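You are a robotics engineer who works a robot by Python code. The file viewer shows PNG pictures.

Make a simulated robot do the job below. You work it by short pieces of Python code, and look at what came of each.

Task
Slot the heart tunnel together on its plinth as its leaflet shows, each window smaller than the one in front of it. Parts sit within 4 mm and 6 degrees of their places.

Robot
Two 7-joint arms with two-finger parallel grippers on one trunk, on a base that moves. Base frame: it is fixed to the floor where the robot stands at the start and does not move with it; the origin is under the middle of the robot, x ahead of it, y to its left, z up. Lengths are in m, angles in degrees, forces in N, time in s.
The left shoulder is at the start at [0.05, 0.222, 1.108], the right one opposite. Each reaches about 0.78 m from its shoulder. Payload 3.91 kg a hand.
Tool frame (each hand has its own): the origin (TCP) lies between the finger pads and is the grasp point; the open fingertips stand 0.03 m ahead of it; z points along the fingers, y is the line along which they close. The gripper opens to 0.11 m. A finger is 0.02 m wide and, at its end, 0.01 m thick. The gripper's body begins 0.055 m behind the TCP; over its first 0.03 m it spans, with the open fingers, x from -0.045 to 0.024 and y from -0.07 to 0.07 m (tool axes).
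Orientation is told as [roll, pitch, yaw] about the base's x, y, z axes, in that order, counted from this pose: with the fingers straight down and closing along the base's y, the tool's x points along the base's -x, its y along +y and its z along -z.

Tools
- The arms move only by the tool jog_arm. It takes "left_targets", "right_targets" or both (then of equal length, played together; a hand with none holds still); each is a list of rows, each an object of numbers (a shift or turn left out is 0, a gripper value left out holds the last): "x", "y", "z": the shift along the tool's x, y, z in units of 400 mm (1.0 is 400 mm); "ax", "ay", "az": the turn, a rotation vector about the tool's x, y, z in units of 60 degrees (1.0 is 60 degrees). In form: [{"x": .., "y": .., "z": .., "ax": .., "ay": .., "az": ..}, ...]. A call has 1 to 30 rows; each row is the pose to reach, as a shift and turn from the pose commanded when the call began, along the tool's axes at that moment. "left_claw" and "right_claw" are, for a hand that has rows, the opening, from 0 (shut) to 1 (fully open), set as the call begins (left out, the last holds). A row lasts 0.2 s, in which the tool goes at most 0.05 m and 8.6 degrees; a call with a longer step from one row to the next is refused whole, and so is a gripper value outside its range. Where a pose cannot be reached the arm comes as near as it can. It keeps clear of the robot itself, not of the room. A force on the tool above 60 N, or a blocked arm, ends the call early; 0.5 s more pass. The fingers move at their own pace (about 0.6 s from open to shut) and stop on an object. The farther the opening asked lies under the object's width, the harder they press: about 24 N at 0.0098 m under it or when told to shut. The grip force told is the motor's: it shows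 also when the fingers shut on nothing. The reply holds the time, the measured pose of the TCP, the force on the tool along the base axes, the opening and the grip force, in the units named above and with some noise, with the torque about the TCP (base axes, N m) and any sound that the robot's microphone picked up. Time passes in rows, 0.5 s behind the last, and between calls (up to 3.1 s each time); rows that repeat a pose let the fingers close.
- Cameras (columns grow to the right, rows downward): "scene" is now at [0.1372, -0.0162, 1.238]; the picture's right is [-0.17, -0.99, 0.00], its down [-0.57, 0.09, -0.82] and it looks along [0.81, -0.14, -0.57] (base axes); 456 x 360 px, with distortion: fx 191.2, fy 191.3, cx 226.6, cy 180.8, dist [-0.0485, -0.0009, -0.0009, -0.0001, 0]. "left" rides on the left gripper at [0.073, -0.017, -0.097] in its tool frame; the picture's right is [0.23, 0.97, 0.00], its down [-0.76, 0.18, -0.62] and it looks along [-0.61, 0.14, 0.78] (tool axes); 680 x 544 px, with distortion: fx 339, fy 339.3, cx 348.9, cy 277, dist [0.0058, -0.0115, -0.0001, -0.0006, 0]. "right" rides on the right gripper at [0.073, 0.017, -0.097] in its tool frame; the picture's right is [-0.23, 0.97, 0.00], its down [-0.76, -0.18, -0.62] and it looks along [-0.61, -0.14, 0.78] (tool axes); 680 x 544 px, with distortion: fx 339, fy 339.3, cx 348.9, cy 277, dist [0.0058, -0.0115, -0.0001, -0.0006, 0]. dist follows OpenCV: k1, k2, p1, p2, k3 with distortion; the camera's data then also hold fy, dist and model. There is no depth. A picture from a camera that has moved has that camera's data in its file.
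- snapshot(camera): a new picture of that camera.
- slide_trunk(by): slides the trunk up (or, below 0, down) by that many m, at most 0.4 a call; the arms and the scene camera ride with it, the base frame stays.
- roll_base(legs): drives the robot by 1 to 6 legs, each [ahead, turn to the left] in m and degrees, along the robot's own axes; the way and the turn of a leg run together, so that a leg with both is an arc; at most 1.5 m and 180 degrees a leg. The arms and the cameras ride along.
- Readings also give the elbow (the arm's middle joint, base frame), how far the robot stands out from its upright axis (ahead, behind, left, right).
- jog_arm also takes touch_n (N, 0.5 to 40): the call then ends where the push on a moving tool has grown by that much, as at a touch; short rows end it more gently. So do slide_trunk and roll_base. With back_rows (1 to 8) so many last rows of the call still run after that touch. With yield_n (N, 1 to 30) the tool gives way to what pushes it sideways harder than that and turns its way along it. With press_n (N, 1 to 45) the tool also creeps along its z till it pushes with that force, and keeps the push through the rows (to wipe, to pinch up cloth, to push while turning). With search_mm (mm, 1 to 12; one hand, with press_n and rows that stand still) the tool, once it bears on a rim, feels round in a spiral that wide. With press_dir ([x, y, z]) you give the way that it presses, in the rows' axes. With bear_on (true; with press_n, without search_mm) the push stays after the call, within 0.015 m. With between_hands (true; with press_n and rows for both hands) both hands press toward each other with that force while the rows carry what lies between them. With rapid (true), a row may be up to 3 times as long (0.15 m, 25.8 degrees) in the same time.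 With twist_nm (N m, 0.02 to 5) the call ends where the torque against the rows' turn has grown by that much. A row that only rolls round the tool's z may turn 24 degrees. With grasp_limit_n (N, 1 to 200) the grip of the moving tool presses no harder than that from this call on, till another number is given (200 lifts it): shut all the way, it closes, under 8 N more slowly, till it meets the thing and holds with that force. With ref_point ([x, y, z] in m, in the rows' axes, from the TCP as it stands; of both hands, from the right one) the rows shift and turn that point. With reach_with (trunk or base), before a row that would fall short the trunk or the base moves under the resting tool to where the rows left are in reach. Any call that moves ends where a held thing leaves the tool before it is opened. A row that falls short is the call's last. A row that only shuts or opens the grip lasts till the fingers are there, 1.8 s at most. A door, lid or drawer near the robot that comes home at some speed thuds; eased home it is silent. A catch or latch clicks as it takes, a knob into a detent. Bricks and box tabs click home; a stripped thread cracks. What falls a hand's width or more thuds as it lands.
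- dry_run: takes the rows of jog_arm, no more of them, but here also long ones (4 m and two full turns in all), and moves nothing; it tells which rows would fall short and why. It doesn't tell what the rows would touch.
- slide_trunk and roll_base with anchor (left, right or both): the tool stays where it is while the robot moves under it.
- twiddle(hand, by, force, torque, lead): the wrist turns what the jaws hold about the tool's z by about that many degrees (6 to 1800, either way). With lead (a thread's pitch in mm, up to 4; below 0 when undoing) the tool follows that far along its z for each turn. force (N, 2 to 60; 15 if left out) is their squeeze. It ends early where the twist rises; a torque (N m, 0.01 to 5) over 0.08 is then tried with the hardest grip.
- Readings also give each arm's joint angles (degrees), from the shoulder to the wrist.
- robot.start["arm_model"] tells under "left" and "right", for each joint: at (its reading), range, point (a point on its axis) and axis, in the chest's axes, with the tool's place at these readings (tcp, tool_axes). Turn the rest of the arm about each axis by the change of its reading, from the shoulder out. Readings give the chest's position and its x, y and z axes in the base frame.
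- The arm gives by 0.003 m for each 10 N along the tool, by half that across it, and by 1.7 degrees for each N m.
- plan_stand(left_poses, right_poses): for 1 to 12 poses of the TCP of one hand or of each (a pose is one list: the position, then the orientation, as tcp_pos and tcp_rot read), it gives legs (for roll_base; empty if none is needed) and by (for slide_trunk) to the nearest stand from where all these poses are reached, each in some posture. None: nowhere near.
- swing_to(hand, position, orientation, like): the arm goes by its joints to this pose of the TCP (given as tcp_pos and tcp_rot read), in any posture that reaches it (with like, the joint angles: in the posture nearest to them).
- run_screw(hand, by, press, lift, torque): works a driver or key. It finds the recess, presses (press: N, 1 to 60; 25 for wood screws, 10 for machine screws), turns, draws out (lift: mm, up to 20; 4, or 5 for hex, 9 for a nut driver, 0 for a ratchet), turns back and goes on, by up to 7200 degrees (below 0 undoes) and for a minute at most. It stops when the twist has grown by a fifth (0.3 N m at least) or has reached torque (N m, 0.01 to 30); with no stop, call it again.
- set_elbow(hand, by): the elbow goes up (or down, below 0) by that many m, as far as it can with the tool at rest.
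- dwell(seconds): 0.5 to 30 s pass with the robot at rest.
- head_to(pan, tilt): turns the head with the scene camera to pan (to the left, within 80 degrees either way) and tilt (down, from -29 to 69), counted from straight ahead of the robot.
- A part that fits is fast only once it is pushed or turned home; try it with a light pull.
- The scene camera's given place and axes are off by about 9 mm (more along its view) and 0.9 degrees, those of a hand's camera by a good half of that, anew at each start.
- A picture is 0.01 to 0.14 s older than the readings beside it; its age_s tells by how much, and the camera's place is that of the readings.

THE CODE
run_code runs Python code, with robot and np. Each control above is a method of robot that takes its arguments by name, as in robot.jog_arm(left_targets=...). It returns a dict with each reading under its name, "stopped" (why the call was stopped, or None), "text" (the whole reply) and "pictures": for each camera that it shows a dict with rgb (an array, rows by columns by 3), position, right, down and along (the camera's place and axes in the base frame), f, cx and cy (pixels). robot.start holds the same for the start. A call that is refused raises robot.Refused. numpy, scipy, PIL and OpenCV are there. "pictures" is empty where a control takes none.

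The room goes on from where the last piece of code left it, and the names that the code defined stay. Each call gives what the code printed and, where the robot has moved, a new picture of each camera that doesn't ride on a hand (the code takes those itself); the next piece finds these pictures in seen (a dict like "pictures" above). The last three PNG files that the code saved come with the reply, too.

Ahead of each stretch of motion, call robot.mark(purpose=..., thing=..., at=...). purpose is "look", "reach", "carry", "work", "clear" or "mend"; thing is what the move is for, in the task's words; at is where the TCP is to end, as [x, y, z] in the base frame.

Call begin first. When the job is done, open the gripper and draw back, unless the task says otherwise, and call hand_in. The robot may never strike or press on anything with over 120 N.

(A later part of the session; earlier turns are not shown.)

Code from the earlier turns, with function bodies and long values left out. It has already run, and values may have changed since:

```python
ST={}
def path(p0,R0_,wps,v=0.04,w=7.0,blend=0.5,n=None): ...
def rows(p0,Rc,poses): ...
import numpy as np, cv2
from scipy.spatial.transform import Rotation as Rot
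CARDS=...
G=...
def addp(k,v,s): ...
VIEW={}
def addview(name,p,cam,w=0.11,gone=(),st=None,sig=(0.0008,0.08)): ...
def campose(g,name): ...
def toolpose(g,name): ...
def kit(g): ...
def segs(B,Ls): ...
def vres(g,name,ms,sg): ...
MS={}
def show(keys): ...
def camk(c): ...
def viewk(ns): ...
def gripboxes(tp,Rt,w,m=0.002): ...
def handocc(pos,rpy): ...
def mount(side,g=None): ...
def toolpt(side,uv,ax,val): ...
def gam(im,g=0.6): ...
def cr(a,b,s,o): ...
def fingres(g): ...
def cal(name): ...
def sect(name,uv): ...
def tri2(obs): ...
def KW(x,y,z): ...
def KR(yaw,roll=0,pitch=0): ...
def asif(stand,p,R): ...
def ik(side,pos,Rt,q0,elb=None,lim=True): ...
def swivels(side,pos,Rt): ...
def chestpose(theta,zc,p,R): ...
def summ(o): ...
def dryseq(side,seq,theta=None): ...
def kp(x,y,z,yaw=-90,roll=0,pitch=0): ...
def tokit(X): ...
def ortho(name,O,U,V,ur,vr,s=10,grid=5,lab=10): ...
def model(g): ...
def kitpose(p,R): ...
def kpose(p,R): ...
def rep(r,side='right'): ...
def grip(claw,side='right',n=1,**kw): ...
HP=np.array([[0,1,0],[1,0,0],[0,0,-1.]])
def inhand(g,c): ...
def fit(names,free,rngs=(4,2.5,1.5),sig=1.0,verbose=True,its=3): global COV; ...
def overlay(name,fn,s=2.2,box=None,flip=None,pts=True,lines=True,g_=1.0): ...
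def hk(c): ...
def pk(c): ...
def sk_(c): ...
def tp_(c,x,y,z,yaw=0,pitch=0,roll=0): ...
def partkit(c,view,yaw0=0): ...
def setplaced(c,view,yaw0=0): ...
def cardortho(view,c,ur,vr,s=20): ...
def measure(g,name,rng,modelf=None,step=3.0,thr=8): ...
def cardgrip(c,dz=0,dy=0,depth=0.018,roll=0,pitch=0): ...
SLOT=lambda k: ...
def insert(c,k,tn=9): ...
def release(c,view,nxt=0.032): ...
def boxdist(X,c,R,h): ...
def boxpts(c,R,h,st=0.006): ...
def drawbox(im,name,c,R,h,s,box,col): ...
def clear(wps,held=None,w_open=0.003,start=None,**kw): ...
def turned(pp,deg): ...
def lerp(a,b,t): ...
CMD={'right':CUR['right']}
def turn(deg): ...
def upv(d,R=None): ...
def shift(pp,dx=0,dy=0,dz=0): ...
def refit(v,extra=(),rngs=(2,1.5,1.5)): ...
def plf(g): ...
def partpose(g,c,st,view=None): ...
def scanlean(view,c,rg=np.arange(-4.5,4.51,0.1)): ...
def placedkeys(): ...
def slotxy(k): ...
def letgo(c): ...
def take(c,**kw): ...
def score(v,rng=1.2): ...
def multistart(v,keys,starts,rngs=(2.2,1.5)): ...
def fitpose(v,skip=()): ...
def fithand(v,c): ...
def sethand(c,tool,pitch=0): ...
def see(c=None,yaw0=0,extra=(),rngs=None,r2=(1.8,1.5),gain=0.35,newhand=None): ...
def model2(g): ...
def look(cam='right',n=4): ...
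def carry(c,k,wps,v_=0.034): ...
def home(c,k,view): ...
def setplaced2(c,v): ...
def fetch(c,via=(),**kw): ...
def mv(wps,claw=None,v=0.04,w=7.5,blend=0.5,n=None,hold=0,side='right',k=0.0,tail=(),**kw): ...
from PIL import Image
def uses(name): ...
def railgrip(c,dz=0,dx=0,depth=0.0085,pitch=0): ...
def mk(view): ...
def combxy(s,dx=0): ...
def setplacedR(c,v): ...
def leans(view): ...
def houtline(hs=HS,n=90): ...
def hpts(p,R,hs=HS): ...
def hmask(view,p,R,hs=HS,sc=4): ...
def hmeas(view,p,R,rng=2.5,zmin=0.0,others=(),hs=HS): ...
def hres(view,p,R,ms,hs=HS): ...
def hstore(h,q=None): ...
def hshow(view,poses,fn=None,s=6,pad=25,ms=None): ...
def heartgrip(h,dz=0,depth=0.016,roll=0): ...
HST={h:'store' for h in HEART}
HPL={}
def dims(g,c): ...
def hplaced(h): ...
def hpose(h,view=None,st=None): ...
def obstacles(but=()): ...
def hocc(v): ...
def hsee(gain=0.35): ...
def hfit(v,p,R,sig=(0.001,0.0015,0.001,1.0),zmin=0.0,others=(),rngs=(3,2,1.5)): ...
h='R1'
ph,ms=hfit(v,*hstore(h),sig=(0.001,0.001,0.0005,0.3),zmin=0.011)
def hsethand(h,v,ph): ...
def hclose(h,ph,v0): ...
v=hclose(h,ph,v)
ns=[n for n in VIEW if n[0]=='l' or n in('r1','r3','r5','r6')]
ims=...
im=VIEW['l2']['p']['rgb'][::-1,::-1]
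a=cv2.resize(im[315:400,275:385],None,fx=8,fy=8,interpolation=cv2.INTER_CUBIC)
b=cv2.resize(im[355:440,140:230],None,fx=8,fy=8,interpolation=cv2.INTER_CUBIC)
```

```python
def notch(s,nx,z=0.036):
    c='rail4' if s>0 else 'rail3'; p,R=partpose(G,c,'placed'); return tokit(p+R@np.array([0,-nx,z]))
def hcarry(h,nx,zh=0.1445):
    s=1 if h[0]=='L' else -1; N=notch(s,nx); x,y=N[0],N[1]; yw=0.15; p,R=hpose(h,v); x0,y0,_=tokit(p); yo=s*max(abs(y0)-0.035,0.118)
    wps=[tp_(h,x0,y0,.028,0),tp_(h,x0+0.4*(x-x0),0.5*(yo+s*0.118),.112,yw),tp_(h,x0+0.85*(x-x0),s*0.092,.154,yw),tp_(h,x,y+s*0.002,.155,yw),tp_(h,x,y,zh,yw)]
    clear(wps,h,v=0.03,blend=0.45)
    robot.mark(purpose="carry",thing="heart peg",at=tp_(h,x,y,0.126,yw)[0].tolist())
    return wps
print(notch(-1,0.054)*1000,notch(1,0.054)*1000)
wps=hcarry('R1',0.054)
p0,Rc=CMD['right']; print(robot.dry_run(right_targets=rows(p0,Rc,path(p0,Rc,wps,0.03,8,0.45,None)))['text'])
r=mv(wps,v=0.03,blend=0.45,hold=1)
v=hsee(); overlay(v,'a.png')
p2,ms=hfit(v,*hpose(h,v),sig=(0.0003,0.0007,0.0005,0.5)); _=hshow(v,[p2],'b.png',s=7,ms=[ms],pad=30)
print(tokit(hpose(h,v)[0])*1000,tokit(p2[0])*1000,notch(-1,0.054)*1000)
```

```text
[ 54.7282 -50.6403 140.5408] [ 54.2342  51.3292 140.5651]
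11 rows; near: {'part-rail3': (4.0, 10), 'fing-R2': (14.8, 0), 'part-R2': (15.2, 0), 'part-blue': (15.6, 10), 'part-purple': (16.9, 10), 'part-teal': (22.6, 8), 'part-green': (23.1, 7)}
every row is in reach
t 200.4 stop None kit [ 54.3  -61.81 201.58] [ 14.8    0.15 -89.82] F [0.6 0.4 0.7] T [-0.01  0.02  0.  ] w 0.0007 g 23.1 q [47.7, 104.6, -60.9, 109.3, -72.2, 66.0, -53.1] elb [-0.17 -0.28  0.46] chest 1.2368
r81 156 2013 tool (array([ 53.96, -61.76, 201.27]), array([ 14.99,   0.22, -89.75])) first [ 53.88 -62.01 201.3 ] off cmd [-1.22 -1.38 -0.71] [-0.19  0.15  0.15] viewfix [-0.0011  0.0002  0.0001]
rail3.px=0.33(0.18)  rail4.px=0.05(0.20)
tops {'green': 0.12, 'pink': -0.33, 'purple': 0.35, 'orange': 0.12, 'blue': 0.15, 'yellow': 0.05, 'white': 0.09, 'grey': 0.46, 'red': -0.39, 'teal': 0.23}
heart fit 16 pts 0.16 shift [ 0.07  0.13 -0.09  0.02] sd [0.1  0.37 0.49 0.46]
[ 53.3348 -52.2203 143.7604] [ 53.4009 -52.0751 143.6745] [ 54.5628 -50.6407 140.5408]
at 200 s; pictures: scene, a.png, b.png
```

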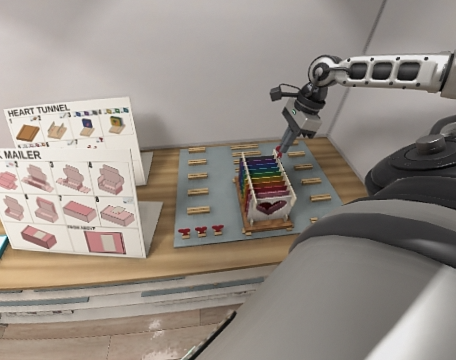

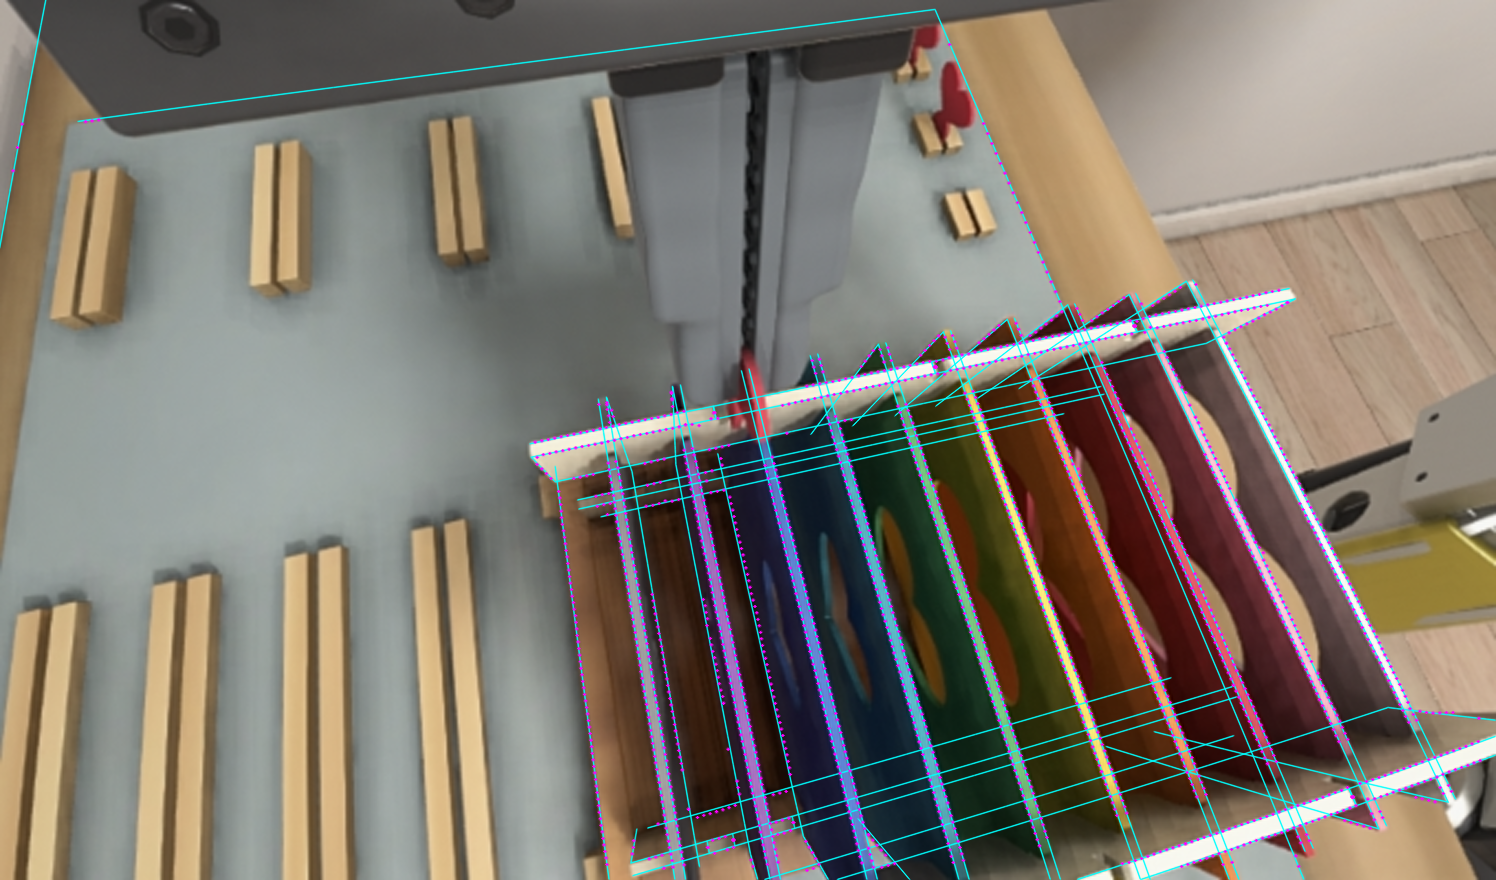

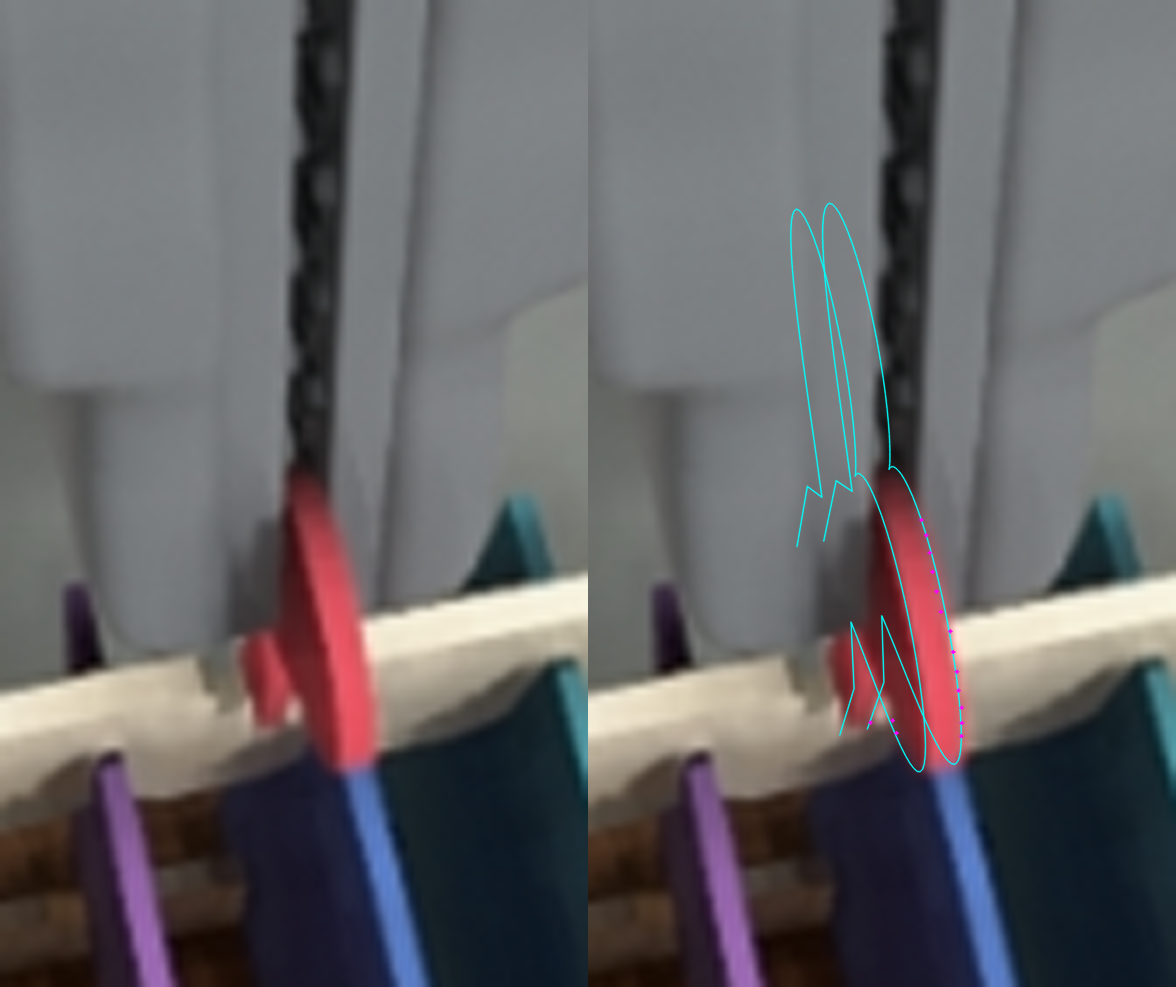

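```python
def hplan(v,h,nx,fn='b.png'):
    s=1 if h[0]=='L' else -1; N=notch(s,nx); ko,Rk=kit(G); sc=22
    im=ortho(v,KW(*N),Rk[:,0],Rk[:,1],(-22,22),(-14,14),s=sc,grid=0); p,R=hpose(h,v); q=(tokit(p)-N)*1000
    f=lambda x,y:(int((x+22)*sc),int((14-y)*sc))
    for x in(-2.05,2.05): cv2.line(im,f(x,4),f(x,1.5),(0,255,0),1); cv2.line(im,f(x,-4),f(x,-1.5),(0,255,0),1)
    for y in(-1.5,1.5): cv2.line(im,f(-20,y),f(-15,y),(0,255,0),1); cv2.line(im,f(15,y),f(20,y),(0,255,0),1)
    cv2.rectangle(im,f(q[0]-1,q[1]+7),f(q[0]+1,q[1]-7),(0,255,255),1)
    if fn: Image.fromarray(im).save(fn)
    print('heart bottom from notch',q.round(2),'z',round(tokit(p)[2]*1000,2),'angles',Rot.from_matrix(Rk.T@R).as_euler('XYZ',degrees=True).round(2)); return im
def hhome(h,nx,dx=0,dy=0,k=0.6,zt=0.121,tn=5):
    s=1 if h[0]=='L' else -1; N=notch(s,nx); x,y=N[0]+dx,N[1]+dy; z0=tokit(hpose(h,v)[0])[2]
    return mv([tp_(h,x,y,max(min(z0,0.143),z0-0.002),0.15),tp_(h,x,y,zt,0.15)],v=0.004,blend=0.15,k=k,touch_n=tn)
im0=hplan(v,h,0.054,None)
r=hhome(h,0.054)
v=hsee(); im1=hplan(v,h,0.054,None); Image.fromarray(np.vstack([im0,im1])).save('b.png'); _=hshow(v,[hpose(h,v)],'a.png',s=7,pad=30)
```

```text
heart bottom from notch [-1.23 -1.58  3.22] z 143.76 angles [-0.19  0.15  0.3 ]
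t 202.7 stop stopped in row 8 (right hand): the force on the tool changed by as much as was asked; the commanded pose now lies on the row's line, as far along as the tool got kit [ 55.89 -59.98 183.08] [ 15.1   -0.02 -89.72] F [ 0.1 -0.6  1.2] T [-0.02  0.01  0.  ] w 0.0007 g 23.3 q [46.3, 103.4, -62.6, 108.6, -73.4, 62.9, -53.4] elb [-0.16 -0.28  0.45] chest 1.2367
    ["stopped in row 8 (right hand): the force on the tool changed by as much as was asked; the commanded pose now lies on the row's line, as far along as the tool got"]
r82 144 2111 tool (array([ 55.71, -60.33, 183.47]), array([ 15.11,  -0.1 , -89.74])) first [ 55.58 -60.46 183.38] off cmd [ 0.21 -0.52  0.06] [-0.14 -0.11  0.13] viewfix [-0.0002  0.0005  0.0004]
rail3.px=0.71(0.19)  rail4.px=0.58(0.20)
tops {'green': 0.63, 'pink': 0.11, 'purple': 0.89, 'orange': 0.57, 'blue': 0.71, 'yellow': 0.44, 'white': 0.59, 'grey': 1.05, 'red': 0.03, 'teal': 0.71}
heart bottom from notch [  0.48  -0.04 -14.57] z 125.97 angles [-0.07 -0.17  0.23]
at 203 s; pictures: scene, b.png, a.png
```

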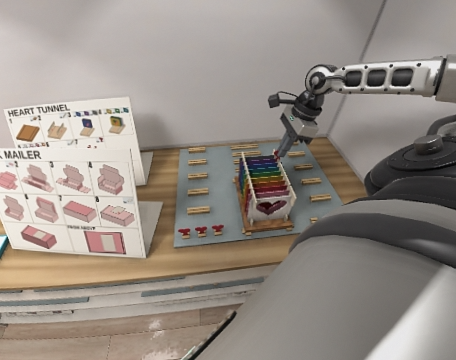

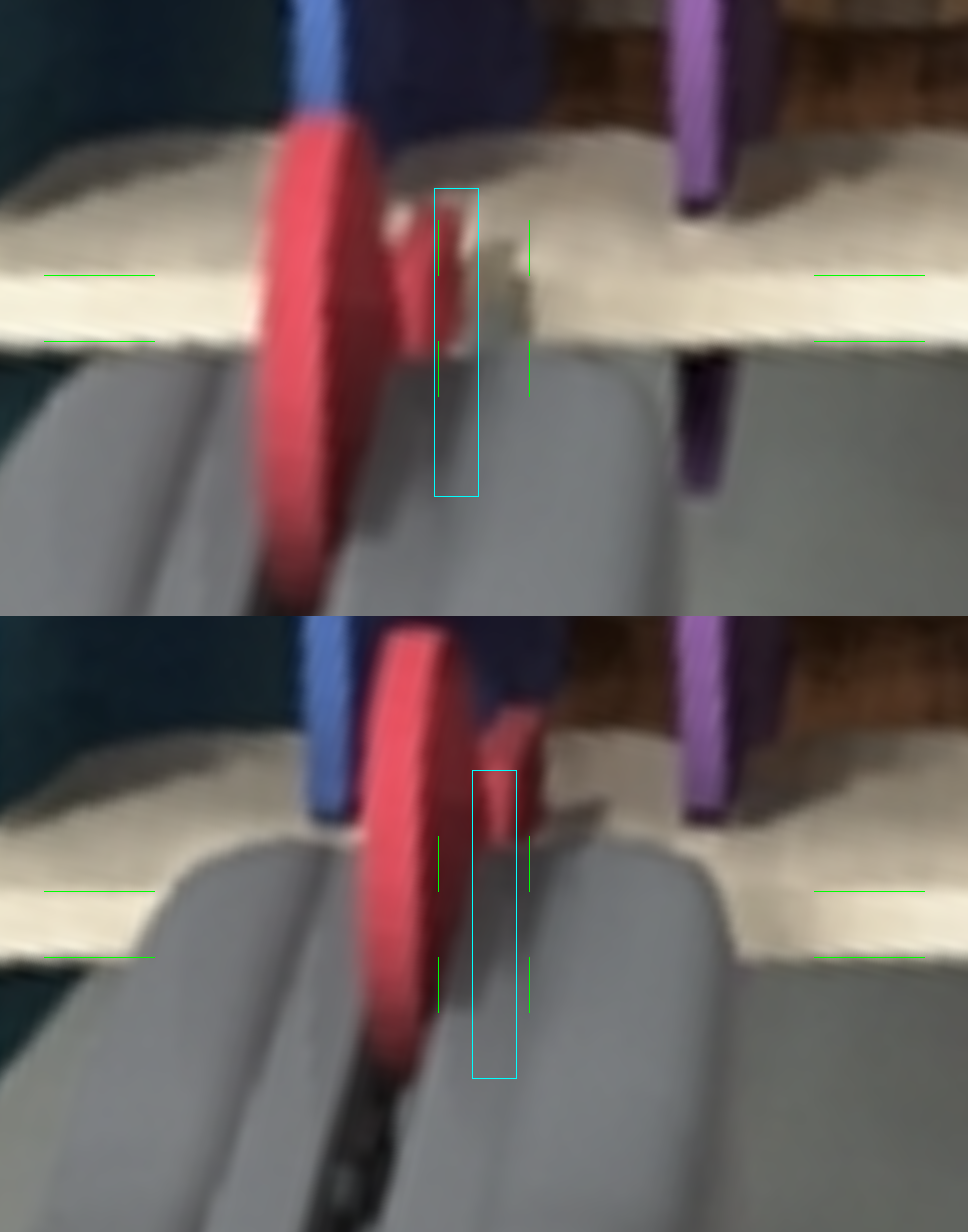

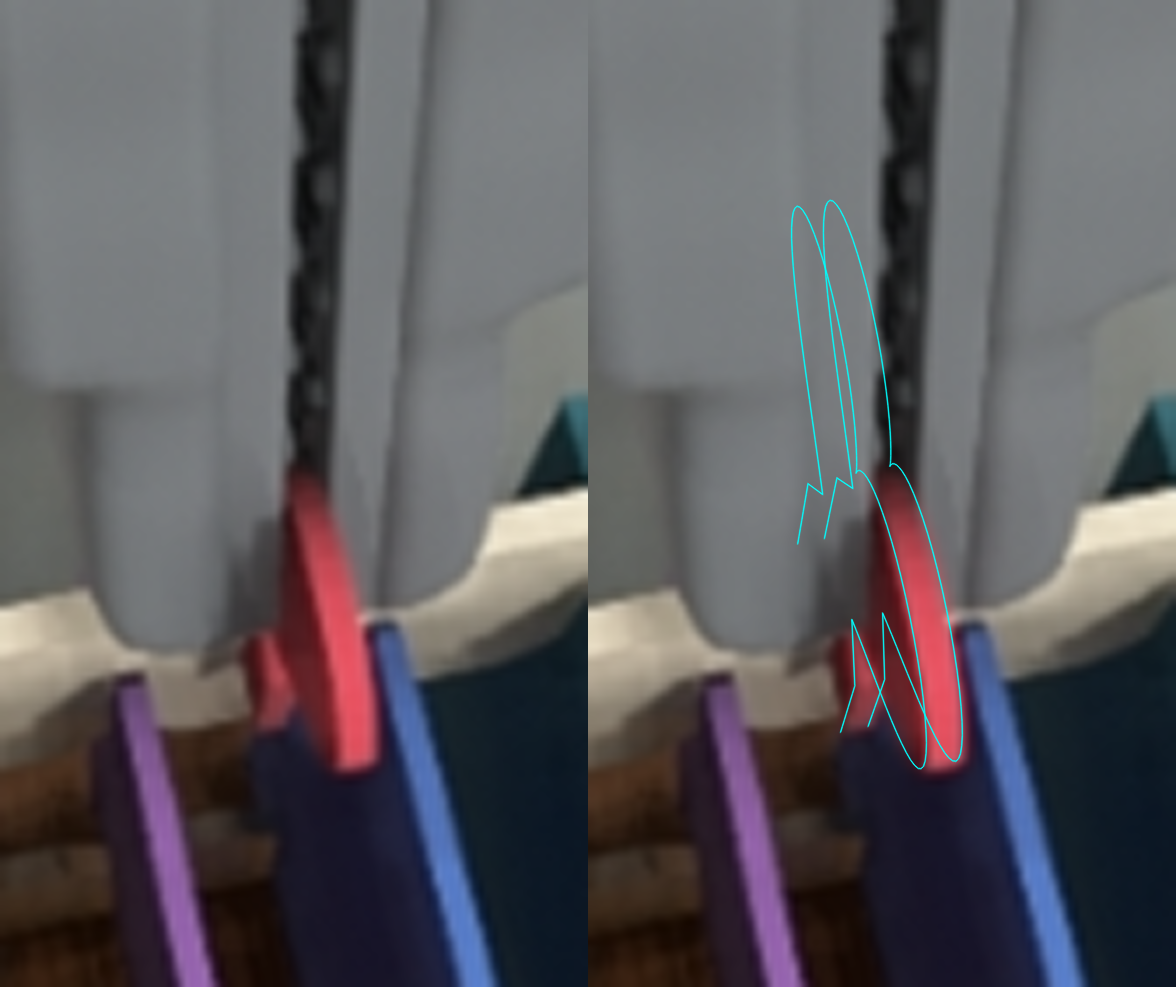

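```python
def hrelease(h,v):
    o,Rp=plf(G); p,R=hpose(h,v); HPL[h]=list(Rp.T@(p-o)); HST[h]='placed'
    robot.mark(purpose="clear",thing="heart peg",at=upv(.032)[0].tolist())
    r=grip(0.08); return mv([upv(0.032)],v=0.02,n=2)
def hfetch(h,via,roll=0):
    wps=list(via)+[heartgrip(h,0.04,roll=roll),heartgrip(h,0,roll=roll)]
    clear(wps,w_open=0.02,v=0.034,w=8,blend=0.6)
    robot.mark(purpose="reach",thing="heart peg",at=wps[-1][0].tolist())
    r=mv(wps,claw=0.18,v=0.034,w=8,blend=0.6,hold=1)
    v=hsee(); ph,ms=hfit(v,*hstore(h),sig=(0.001,0.001,0.0005,0.3),zmin=0.011); hshow(v,[ph],'b.png',s=5,ms=[ms]); return v,ph
hrelease('R1',v)
va=hsee(); p2,ms=hfit(va,*hpose('R1'),sig=(0.001,0.001,0.001,2),zmin=0.016); _=hshow(va,[p2],'a.png',s=6,ms=[ms],pad=30); print(tokit(p2[0])*1000)
h='R2'; v,ph=hfetch(h,[kp(0.005,-0.14,0.205,roll=8)])
```

```text
t 203.2 stop None kit [ 55.89 -59.88 182.98] [ 15.1   -0.02 -89.72] F [1.  1.4 0.1] T [ 0.03 -0.   -0.01] w 0.0079 g 0.1 q [46.3, 103.4, -62.6, 108.7, -73.4, 63.0, -53.4] elb [-0.16 -0.28  0.45] chest 1.2368
t 204.0 stop None kit [ 56.38 -60.1  215.68] [ 15.1   -0.12 -89.72] F [ 0.7 -0.1 -0.3] T [ 0.02 -0.   -0.04] w 0.0079 g 0.0 q [48.0, 104.9, -58.5, 109.1, -71.5, 68.2, -52.8] elb [-0.17 -0.28  0.46] chest 1.2368
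r83 169 1966 tool (array([ 56.7 , -60.53, 215.43]), array([ 15.07,  -0.04, -89.76])) first [ 56.54 -60.72 215.29] off cmd [ 1.12 -0.54 -0.  ] [-0.13 -0.    0.08] viewfix [ 0.0002 -0.0007  0.001 ]
rail3.px=0.26(0.20)  rail4.px=0.00(0.20)
tops {'green': 0.25, 'pink': -0.3, 'purple': 0.41, 'orange': 0.17, 'blue': 0.28, 'yellow': 0.08, 'white': -0.02, 'grey': 0.52, 'red': -0.28, 'teal': 0.35}
heart fit 26 pts 0.1 shift [-0.35 -0.06  0.06  0.19] sd [0.15 0.34 0.97 1.8 ]
[ 55.071  -50.6221 126.0356]
11 rows; near: {'fing-R2': (8.1, 9), 'fing-R1': (13.0, 0), 'fing-R3': (22.1, 10)}
t 206.8 stop None kit [ -96.37 -195.98   58.38] [  0.3   -0.2  -89.91] F [0.3 0.8 0.4] T [0.   0.02 0.  ] w 0.0198 g 0.1 q [39.6, 116.3, -100.6, 121.9, -104.5, 30.9, -44.0] elb [-0.21 -0.29  0.5 ] chest 1.2382
r84 8 8 tool (array([ -96.11, -195.  ,   55.63]), array([  0.42,  -0.22, -89.93])) first [ -96.11 -195.     55.63] off cmd [-1.33  2.21 -3.17] [ 0.42 -0.22  0.07] viewfix [-0.0005 -0.      0.0001]
heart fit 46 pts 0.17 shift [-0.72  1.7  -1.37  0.  ] sd [0.16 0.56 0.88 0.29]
at 207 s; pictures: scene, a.png, b.png
```

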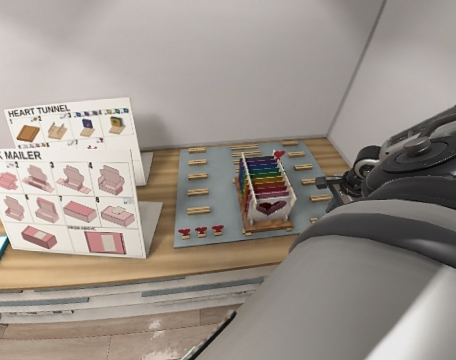

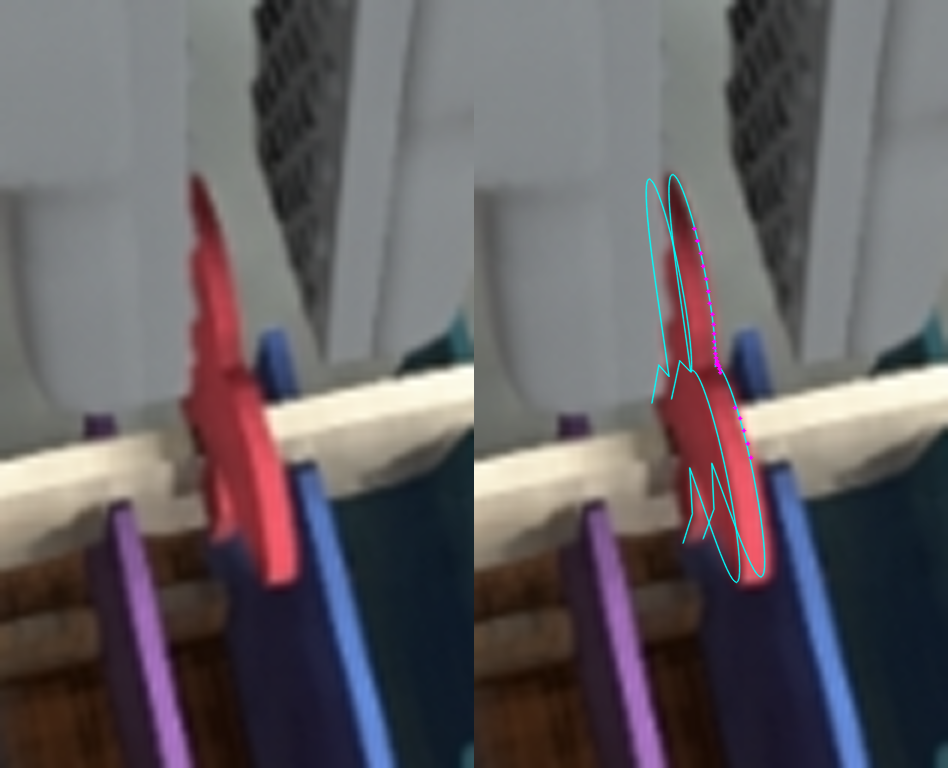

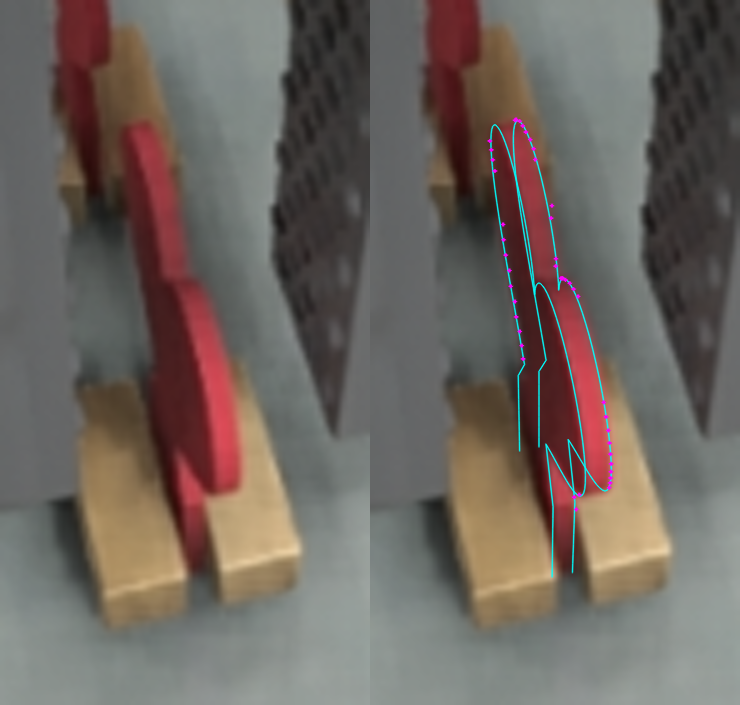

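```python
for k,a,s in(('hb.x',-.095,.001),('hb.y0',.150,.001),('hb.dy',.047,.0005),('hb.h',.008,.001),('hb.w',.0092,.001),('hb.L',.011,.001),('pb.x0',-.0145,.001),('pb.dx',.076,.0005),('pb.y',.205,.001),('pb.h',.008,.001),('pb.w',.0092,.001),('pb.L',.031,.002)): addp(k,a,s)
print({c:(round(G[c+'.x'],4),round(G[c+'.y'],4)) for c in CARDS})
mk2=mk
def mk(view):
    f2=mk2(view)
    def f(g):
        B,Ls=f2(g); o,Rk=kit(g); it=[('hb',g['hb.x'],s*(g['hb.y0']+i*g['hb.dy']),'%d%d'%(s,i)) for s in(1,-1) for i in range(3)]+[('pb',g['pb.x0']+i*g['pb.dx'],s*g['pb.y'],'%d%d'%(s,i)) for s in(1,-1) for i in range(5)]
        for t,x,y,n in it:
            w,L,hh=g[t+'.w'],g[t+'.L'],g[t+'.h']; Q=lambda a,b: o+Rk@np.array([x+a,y+b,hh])
            for s in(1,-1):
                Ls['%s%s/a%d'%(t,n,s)]=(Q(s*w,-L),Q(s*w,L),'edge')
                for e in(1,-1): Ls['%s%s/b%d%d'%(t,n,s,e)]=(Q(s*.0018,e*L),Q(s*w,e*L),'edge')
        return B,Ls
    return f
cv=['r55','r59','r66','r67','r69','r70','r74','r77','r78','r81','r83','r41','r37']
HSTs=dict(HST)
for n in cv:
    if 'hst' not in VIEW[n]:
        HST={k:'store' for k in HST}; hocc(n)
HST=HSTs
hkeys=[k for k in G if k[:3] in('hb.','pb.')]
fit(cv,hkeys,rngs=(4,2.5,1.5),its=2); show(hkeys)
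fit(cv,hkeys+viewk(cv),rngs=(1.5,),its=2); show(hkeys)
overlay('r78','a.png')
```

```text
{'green': (-0.015, 0.2049), 'pink': (np.float64(0.0609), np.float64(0.2048)), 'purple': (np.float64(0.137), np.float64(0.2049)), 'orange': (np.float64(0.2133), np.float64(0.2051)), 'blue': (np.float64(0.2892), np.float64(0.2052)), 'yellow': (np.float64(-0.0143), np.float64(-0.2051)), 'white': (np.float64(0.0614), np.float64(-0.2055)), 'grey': (np.float64(0.1373), np.float64(-0.2056)), 'red': (np.float64(0.2136), np.float64(-0.2057)), 'teal': (np.float64(0.2895), np.float64(-0.2054))}
{'r55': (412, 0.21), 'r59': (415, 0.17), 'r66': (1246, 0.59), 'r67': (1433, 0.34), 'r69': (1279, 0.72), 'r70': (844, 0.61), 'r74': (1525, 0.46), 'r77': (1680, 0.3), 'r78': (1426, 0.49), 'r81': (2027, 0.23), 'r83': (1944, 0.24), 'r41': (432, 0.18), 'r37': (611, 0.16)}
hb.x=-95.09(0.05)  hb.y0=150.08(0.11)  hb.dy=46.97(0.08)  hb.h=8.40(0.11)  hb.w=9.37(0.05)  hb.L=10.97(0.06)  pb.x0=-14.50(1.00)  pb.dx=76.00(0.50)  pb.y=205.00(1.00)  pb.h=8.00(1.00)  pb.w=9.20(1.00)  pb.L=31.00(2.00)
{'r55': (412, 0.21), 'r59': (415, 0.16), 'r66': (1246, 0.25), 'r67': (1433, 0.27), 'r69': (1279, 0.34), 'r70': (844, 0.38), 'r74': (1525, 0.27), 'r77': (1681, 0.28), 'r78': (1426, 0.43), 'r81': (2027, 0.22), 'r83': (1944, 0.24), 'r41': (432, 0.18), 'r37': (611, 0.14)}
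hb.x=-95.24(0.07)  hb.y0=150.03(0.12)  hb.dy=46.99(0.08)  hb.h=8.23(0.14)  hb.w=9.36(0.04)  hb.L=10.96(0.06)  pb.x0=-14.50(1.00)  pb.dx=76.00(0.50)  pb.y=205.00(1.00)  pb.h=8.00(1.00)  pb.w=9.20(1.00)  pb.L=31.00(2.00)
at 207 s; pictures: a.png
```

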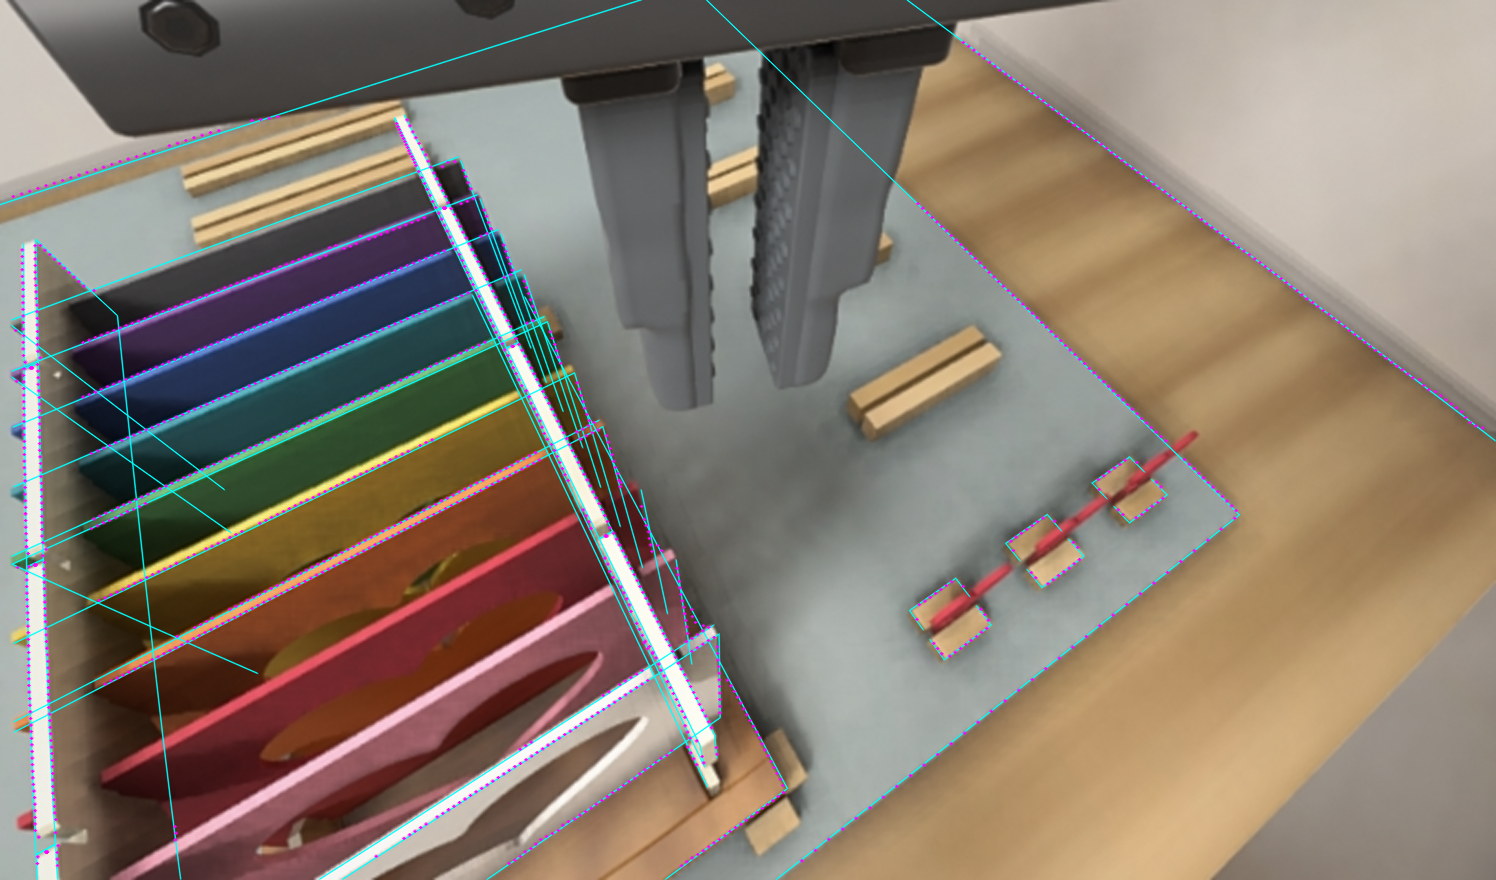

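```python
B,Ls=mk2('r78')(G); print({n:(np.round(tokit(b[0])*1000).tolist(),np.round(b[2]*1000,1).tolist()) for n,b in B.items() if n[0]=='_'})
mk3=mk
def mk(view):
    f3=mk3(view)
    def f(g):
        B,Ls=f3(g)
        for n in [n for n,b in B.items() if n[0]=='_' and abs(tokit(b[0])[1])>0.18 and b[2][2]<0.008]: del B[n]
        return B,Ls
    return f
sk={n:set(VIEW[n]['skip']) for n in cv}
for n in cv: VIEW[n]['skip']|=set(CARDS)|{'rail3','rail4'}
fit(cv,hkeys,rngs=(4,2.5,1.5),its=2,verbose=False); show(hkeys)
fit(cv,hkeys+viewk(cv),rngs=(1.5,),its=2); show(hkeys)
overlay('r81','a.png')
for n in cv: print(n,np.round([G[k]*1000 for k in viewk([n])[:3]],1),end='; '); VIEW[n]['skip']=sk[n]
```

```text
{'_green': ([-15.0, 205.0, 5.0], [12.0, 34.0, 6.0]), '_pink': ([61.0, 205.0, 5.0], [12.0, 34.0, 6.0]), '_purple': ([137.0, 205.0, 5.0], [12.0, 34.0, 6.0]), '_orange': ([213.0, 205.0, 5.0], [12.0, 34.0, 6.0]), '_blue': ([289.0, 205.0, 5.0], [12.0, 34.0, 6.0]), '_yellow': ([-14.0, -205.0, 5.0], [12.0, 34.0, 6.0]), '_white': ([61.0, -205.0, 5.0], [12.0, 34.0, 6.0]), '_grey': ([137.0, -206.0, 5.0], [12.0, 34.0, 6.0]), '_red': ([214.0, -206.0, 5.0], [12.0, 34.0, 6.0]), '_teal': ([290.0, -205.0, 5.0], [12.0, 34.0, 6.0]), '_rail1': ([155.0, -0.0, 5.0], [12.0, 62.0, 6.0]), '_rail2': ([200.0, -0.0, 5.0], [12.0, 62.0, 6.0]), '_rail3': ([246.0, -1.0, 5.0], [12.0, 62.0, 6.0]), '_rail4': ([290.0, -1.0, 5.0], [12.0, 62.0, 6.0]), '_c-1-1': ([-104.0, -66.0, 5.0], [14.0, 14.0, 6.0]), '_c-11': ([-104.0, 66.0, 5.0], [14.0, 14.0, 6.0]), '_c1-1': ([104.0, -66.0, 5.0], [14.0, 14.0, 6.0]), '_c11': ([104.0, 66.0, 5.0], [14.0, 14.0, 6.0])}
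hb.x=-95.24(0.04)  hb.y0=150.00(0.10)  hb.dy=47.00(0.07)  hb.h=8.23(0.11)  hb.w=9.35(0.04)  hb.L=10.97(0.06)  pb.x0=-14.32(0.05)  pb.dx=76.09(0.04)  pb.y=203.90(0.21)  pb.h=9.42(0.19)  pb.w=9.33(0.04)  pb.L=30.92(0.20)
{'r55': (262, 0.26), 'r59': (274, 0.17), 'r66': (505, 0.19), 'r67': (387, 0.13), 'r69': (503, 0.2), 'r70': (242, 0.1), 'r74': (638, 0.27), 'r77': (758, 0.35), 'r78': (353, 0.31), 'r81': (251, 0.19), 'r83': (259, 0.19), 'r41': (165, 0.29), 'r37': (235, 0.24)}
hb.x=-95.20(0.08)  hb.y0=149.84(0.12)  hb.dy=47.00(0.08)  hb.h=8.48(0.15)  hb.w=9.35(0.04)  hb.L=10.97(0.06)  pb.x0=-14.46(0.08)  pb.dx=76.07(0.07)  pb.y=203.31(0.21)  pb.h=10.75(0.27)  pb.w=9.41(0.03)  pb.L=30.91(0.19)
r55 [-0.5 -0.5  0.7]; r59 [0.1 1.3 0.8]; r66 [-0.4 -0.7 -0.4]; r67 [-0.3  0.1  0.6]; r69 [-1.4 -0.5 -0.2]; r70 [ 0.9 -0.6  0.3]; r74 [-1.3 -0.6 -0.1]; r77 [-1.3 -1.   0.5]; r78 [-0.2 -0.1  0.1]; r81 [-1.1 -0.1  0.2]; r83 [ 0.1 -0.9  0.9]; r41 [-0.2  1.5  1.7]; r37 [-0.6  0.1 -0.6];
at 207 s; pictures: a.png
```

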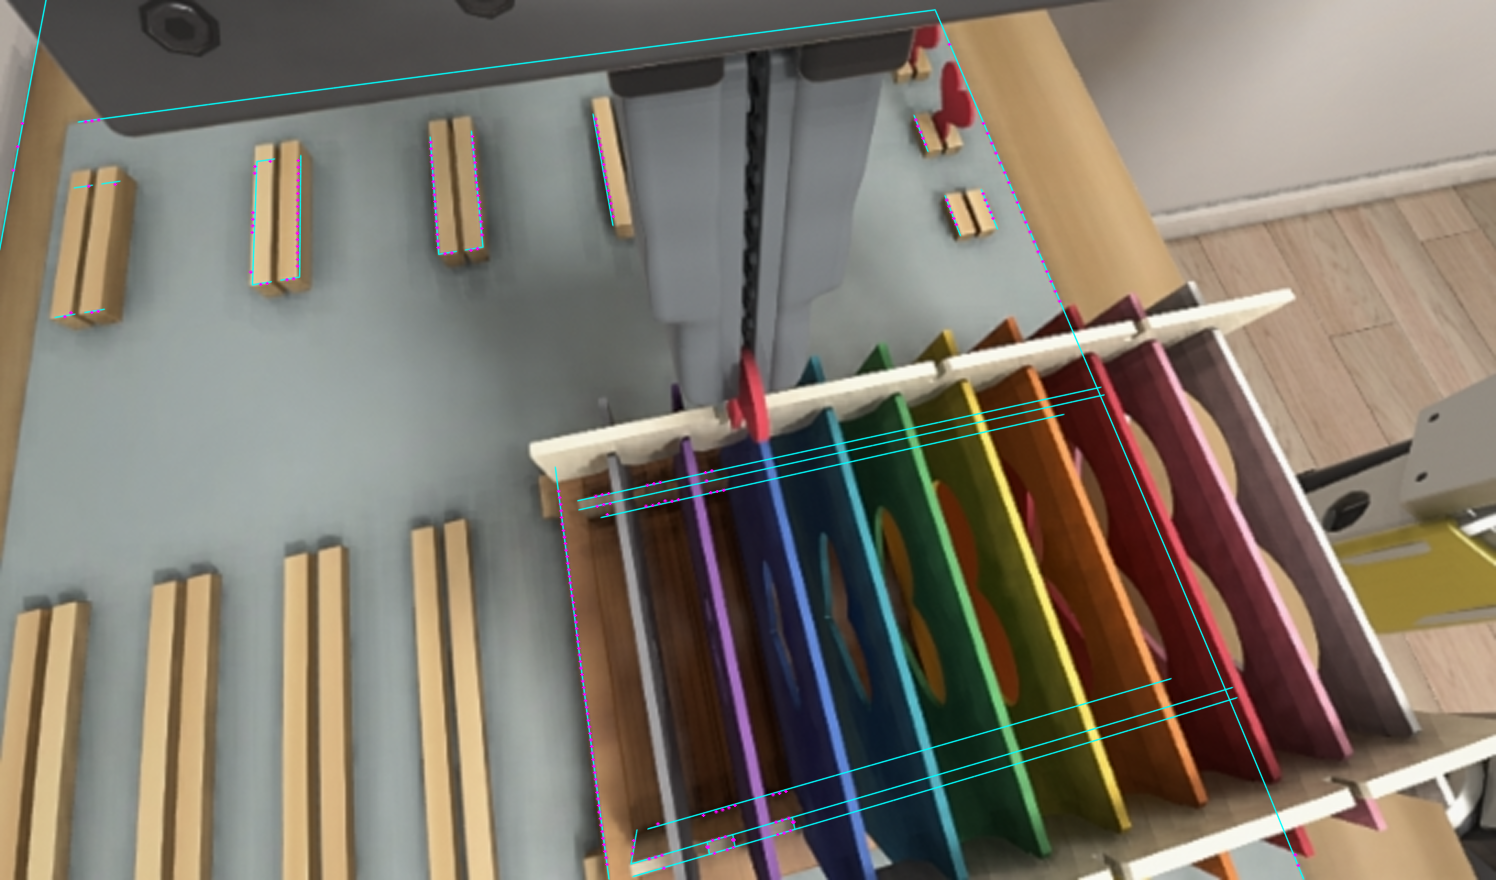

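```python
for n in cv: VIEW[n]['skip']|=set(CARDS)|{'rail3','rail4'}
best=None
for hh in(0.010,0.012,0.014):
    for L in(0.035,0.037,0.039):
        G.update({'pb.h':hh,'pb.L':L,'pb.y':0.205}); sc=sum(score(n,1.5) for n in('r55','r59','r66','r74','r81','r70')); print(hh,L,round(sc),end='; ')
        if best is None or sc>best[0]: best=(sc,hh,L)
addp('pb.h',best[1],0.002); addp('pb.L',best[2],0.002); G['pb.y']=0.205
fit(cv,hkeys+viewk(cv),rngs=(2.5,1.5),its=2); show(hkeys)
overlay('r81','a.png')
for n in cv: print(n,np.round([G[k]*1000 for k in viewk([n])[:3]],1),end='; '); VIEW[n]['skip']=sk[n]
```

```text
0.01 0.035 1409; 0.01 0.037 1462; 0.01 0.039 1443; 0.012 0.035 1517; 0.012 0.037 1551; 0.012 0.039 1545; 0.014 0.035 1711; 0.014 0.037 1623; 0.014 0.039 1632; {'r55': (455, 0.13), 'r59': (547, 0.14), 'r66': (708, 0.1), 'r67': (575, 0.08), 'r69': (690, 0.1), 'r70': (538, 0.14), 'r74': (892, 0.12), 'r77': (982, 0.13), 'r78': (393, 0.27), 'r81': (327, 0.12), 'r83': (357, 0.13), 'r41': (340, 0.26), 'r37': (359, 0.17)}
hb.x=-95.14(0.07)  hb.y0=149.83(0.11)  hb.dy=46.97(0.07)  hb.h=8.60(0.14)  hb.w=9.33(0.04)  hb.L=10.96(0.06)  pb.x0=-15.22(0.06)  pb.dx=75.89(0.04)  pb.y=204.86(0.08)  pb.h=14.65(0.13)  pb.w=9.34(0.02)  pb.L=34.90(0.05)
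r55 [-0.6 -0.6  0.7]; r59 [-0.4  0.9 -0.3]; r66 [-0.5 -0.5 -0.5]; r67 [-0.3  0.2  0.7]; r69 [-1.1 -0.4  0. ]; r70 [-1.  -0.8  0.2]; r74 [-1.2 -0.6 -0. ]; r77 [-1.  -1.   0.6]; r78 [-0.   0.2  0.2]; r81 [-1.2 -0.1  0. ]; r83 [-0.  -0.9  1. ]; r41 [-0.1  0.7 -0.1]; r37 [-1.   0.2 -0.7];
at 207 s; pictures: a.png
```

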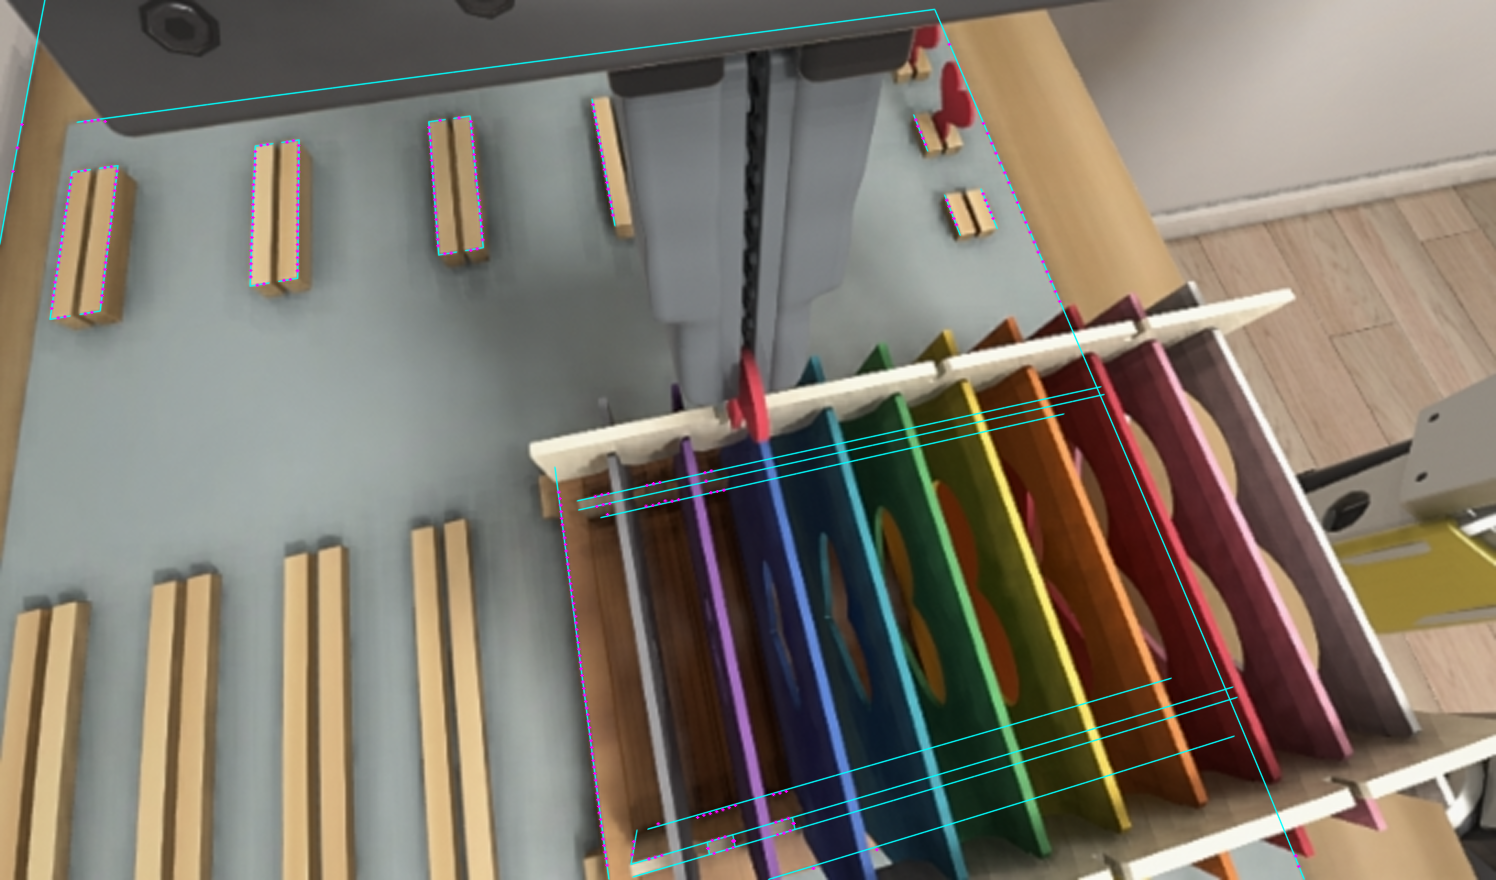

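```python
for n in('r79','r80'):
    fitpose(n,set(CARDS)|{'rail3','rail4'}); print(n,len(MS[n][0]),kpose(*toolpose(G,n)),[round(G[k]*1000,1) for k in viewk([n])[:3]])
v=hsee(); overlay(v,'a.png')
ph,ms=hfit(v,*hstore(h),sig=(0.001,0.001,0.0004,0.3),zmin=0.011); _=hshow(v,[ph],'b.png',s=5,ms=[ms])
```

```text
r79 149 (array([ -95.46, -159.63,   56.78]), array([ 15.17,  -0.03, -90.16])) [np.float64(-0.6), np.float64(-0.3), np.float64(-0.1)]
r80 116 (array([ -95.39, -157.48,   57.73]), array([ 15.16,  -0.22, -90.29])) [np.float64(-1.0), np.float64(0.4), np.float64(-0.6)]
r85 107 264 tool (array([ -95.46, -196.21,   57.73]), array([  0.34,  -0.25, -89.99])) first [ -95.45 -196.21   57.71] off cmd [-0.22  0.23  0.04] [ 0.19 -0.17 -0.02] viewfix [ 0.0003 -0.0011  0.0022]
heart fit 45 pts 0.1 shift [-0.23 -0.01  0.01 -0.04] sd [0.08 0.25 0.35 0.29]
at 207 s; pictures: a.png, b.png
```

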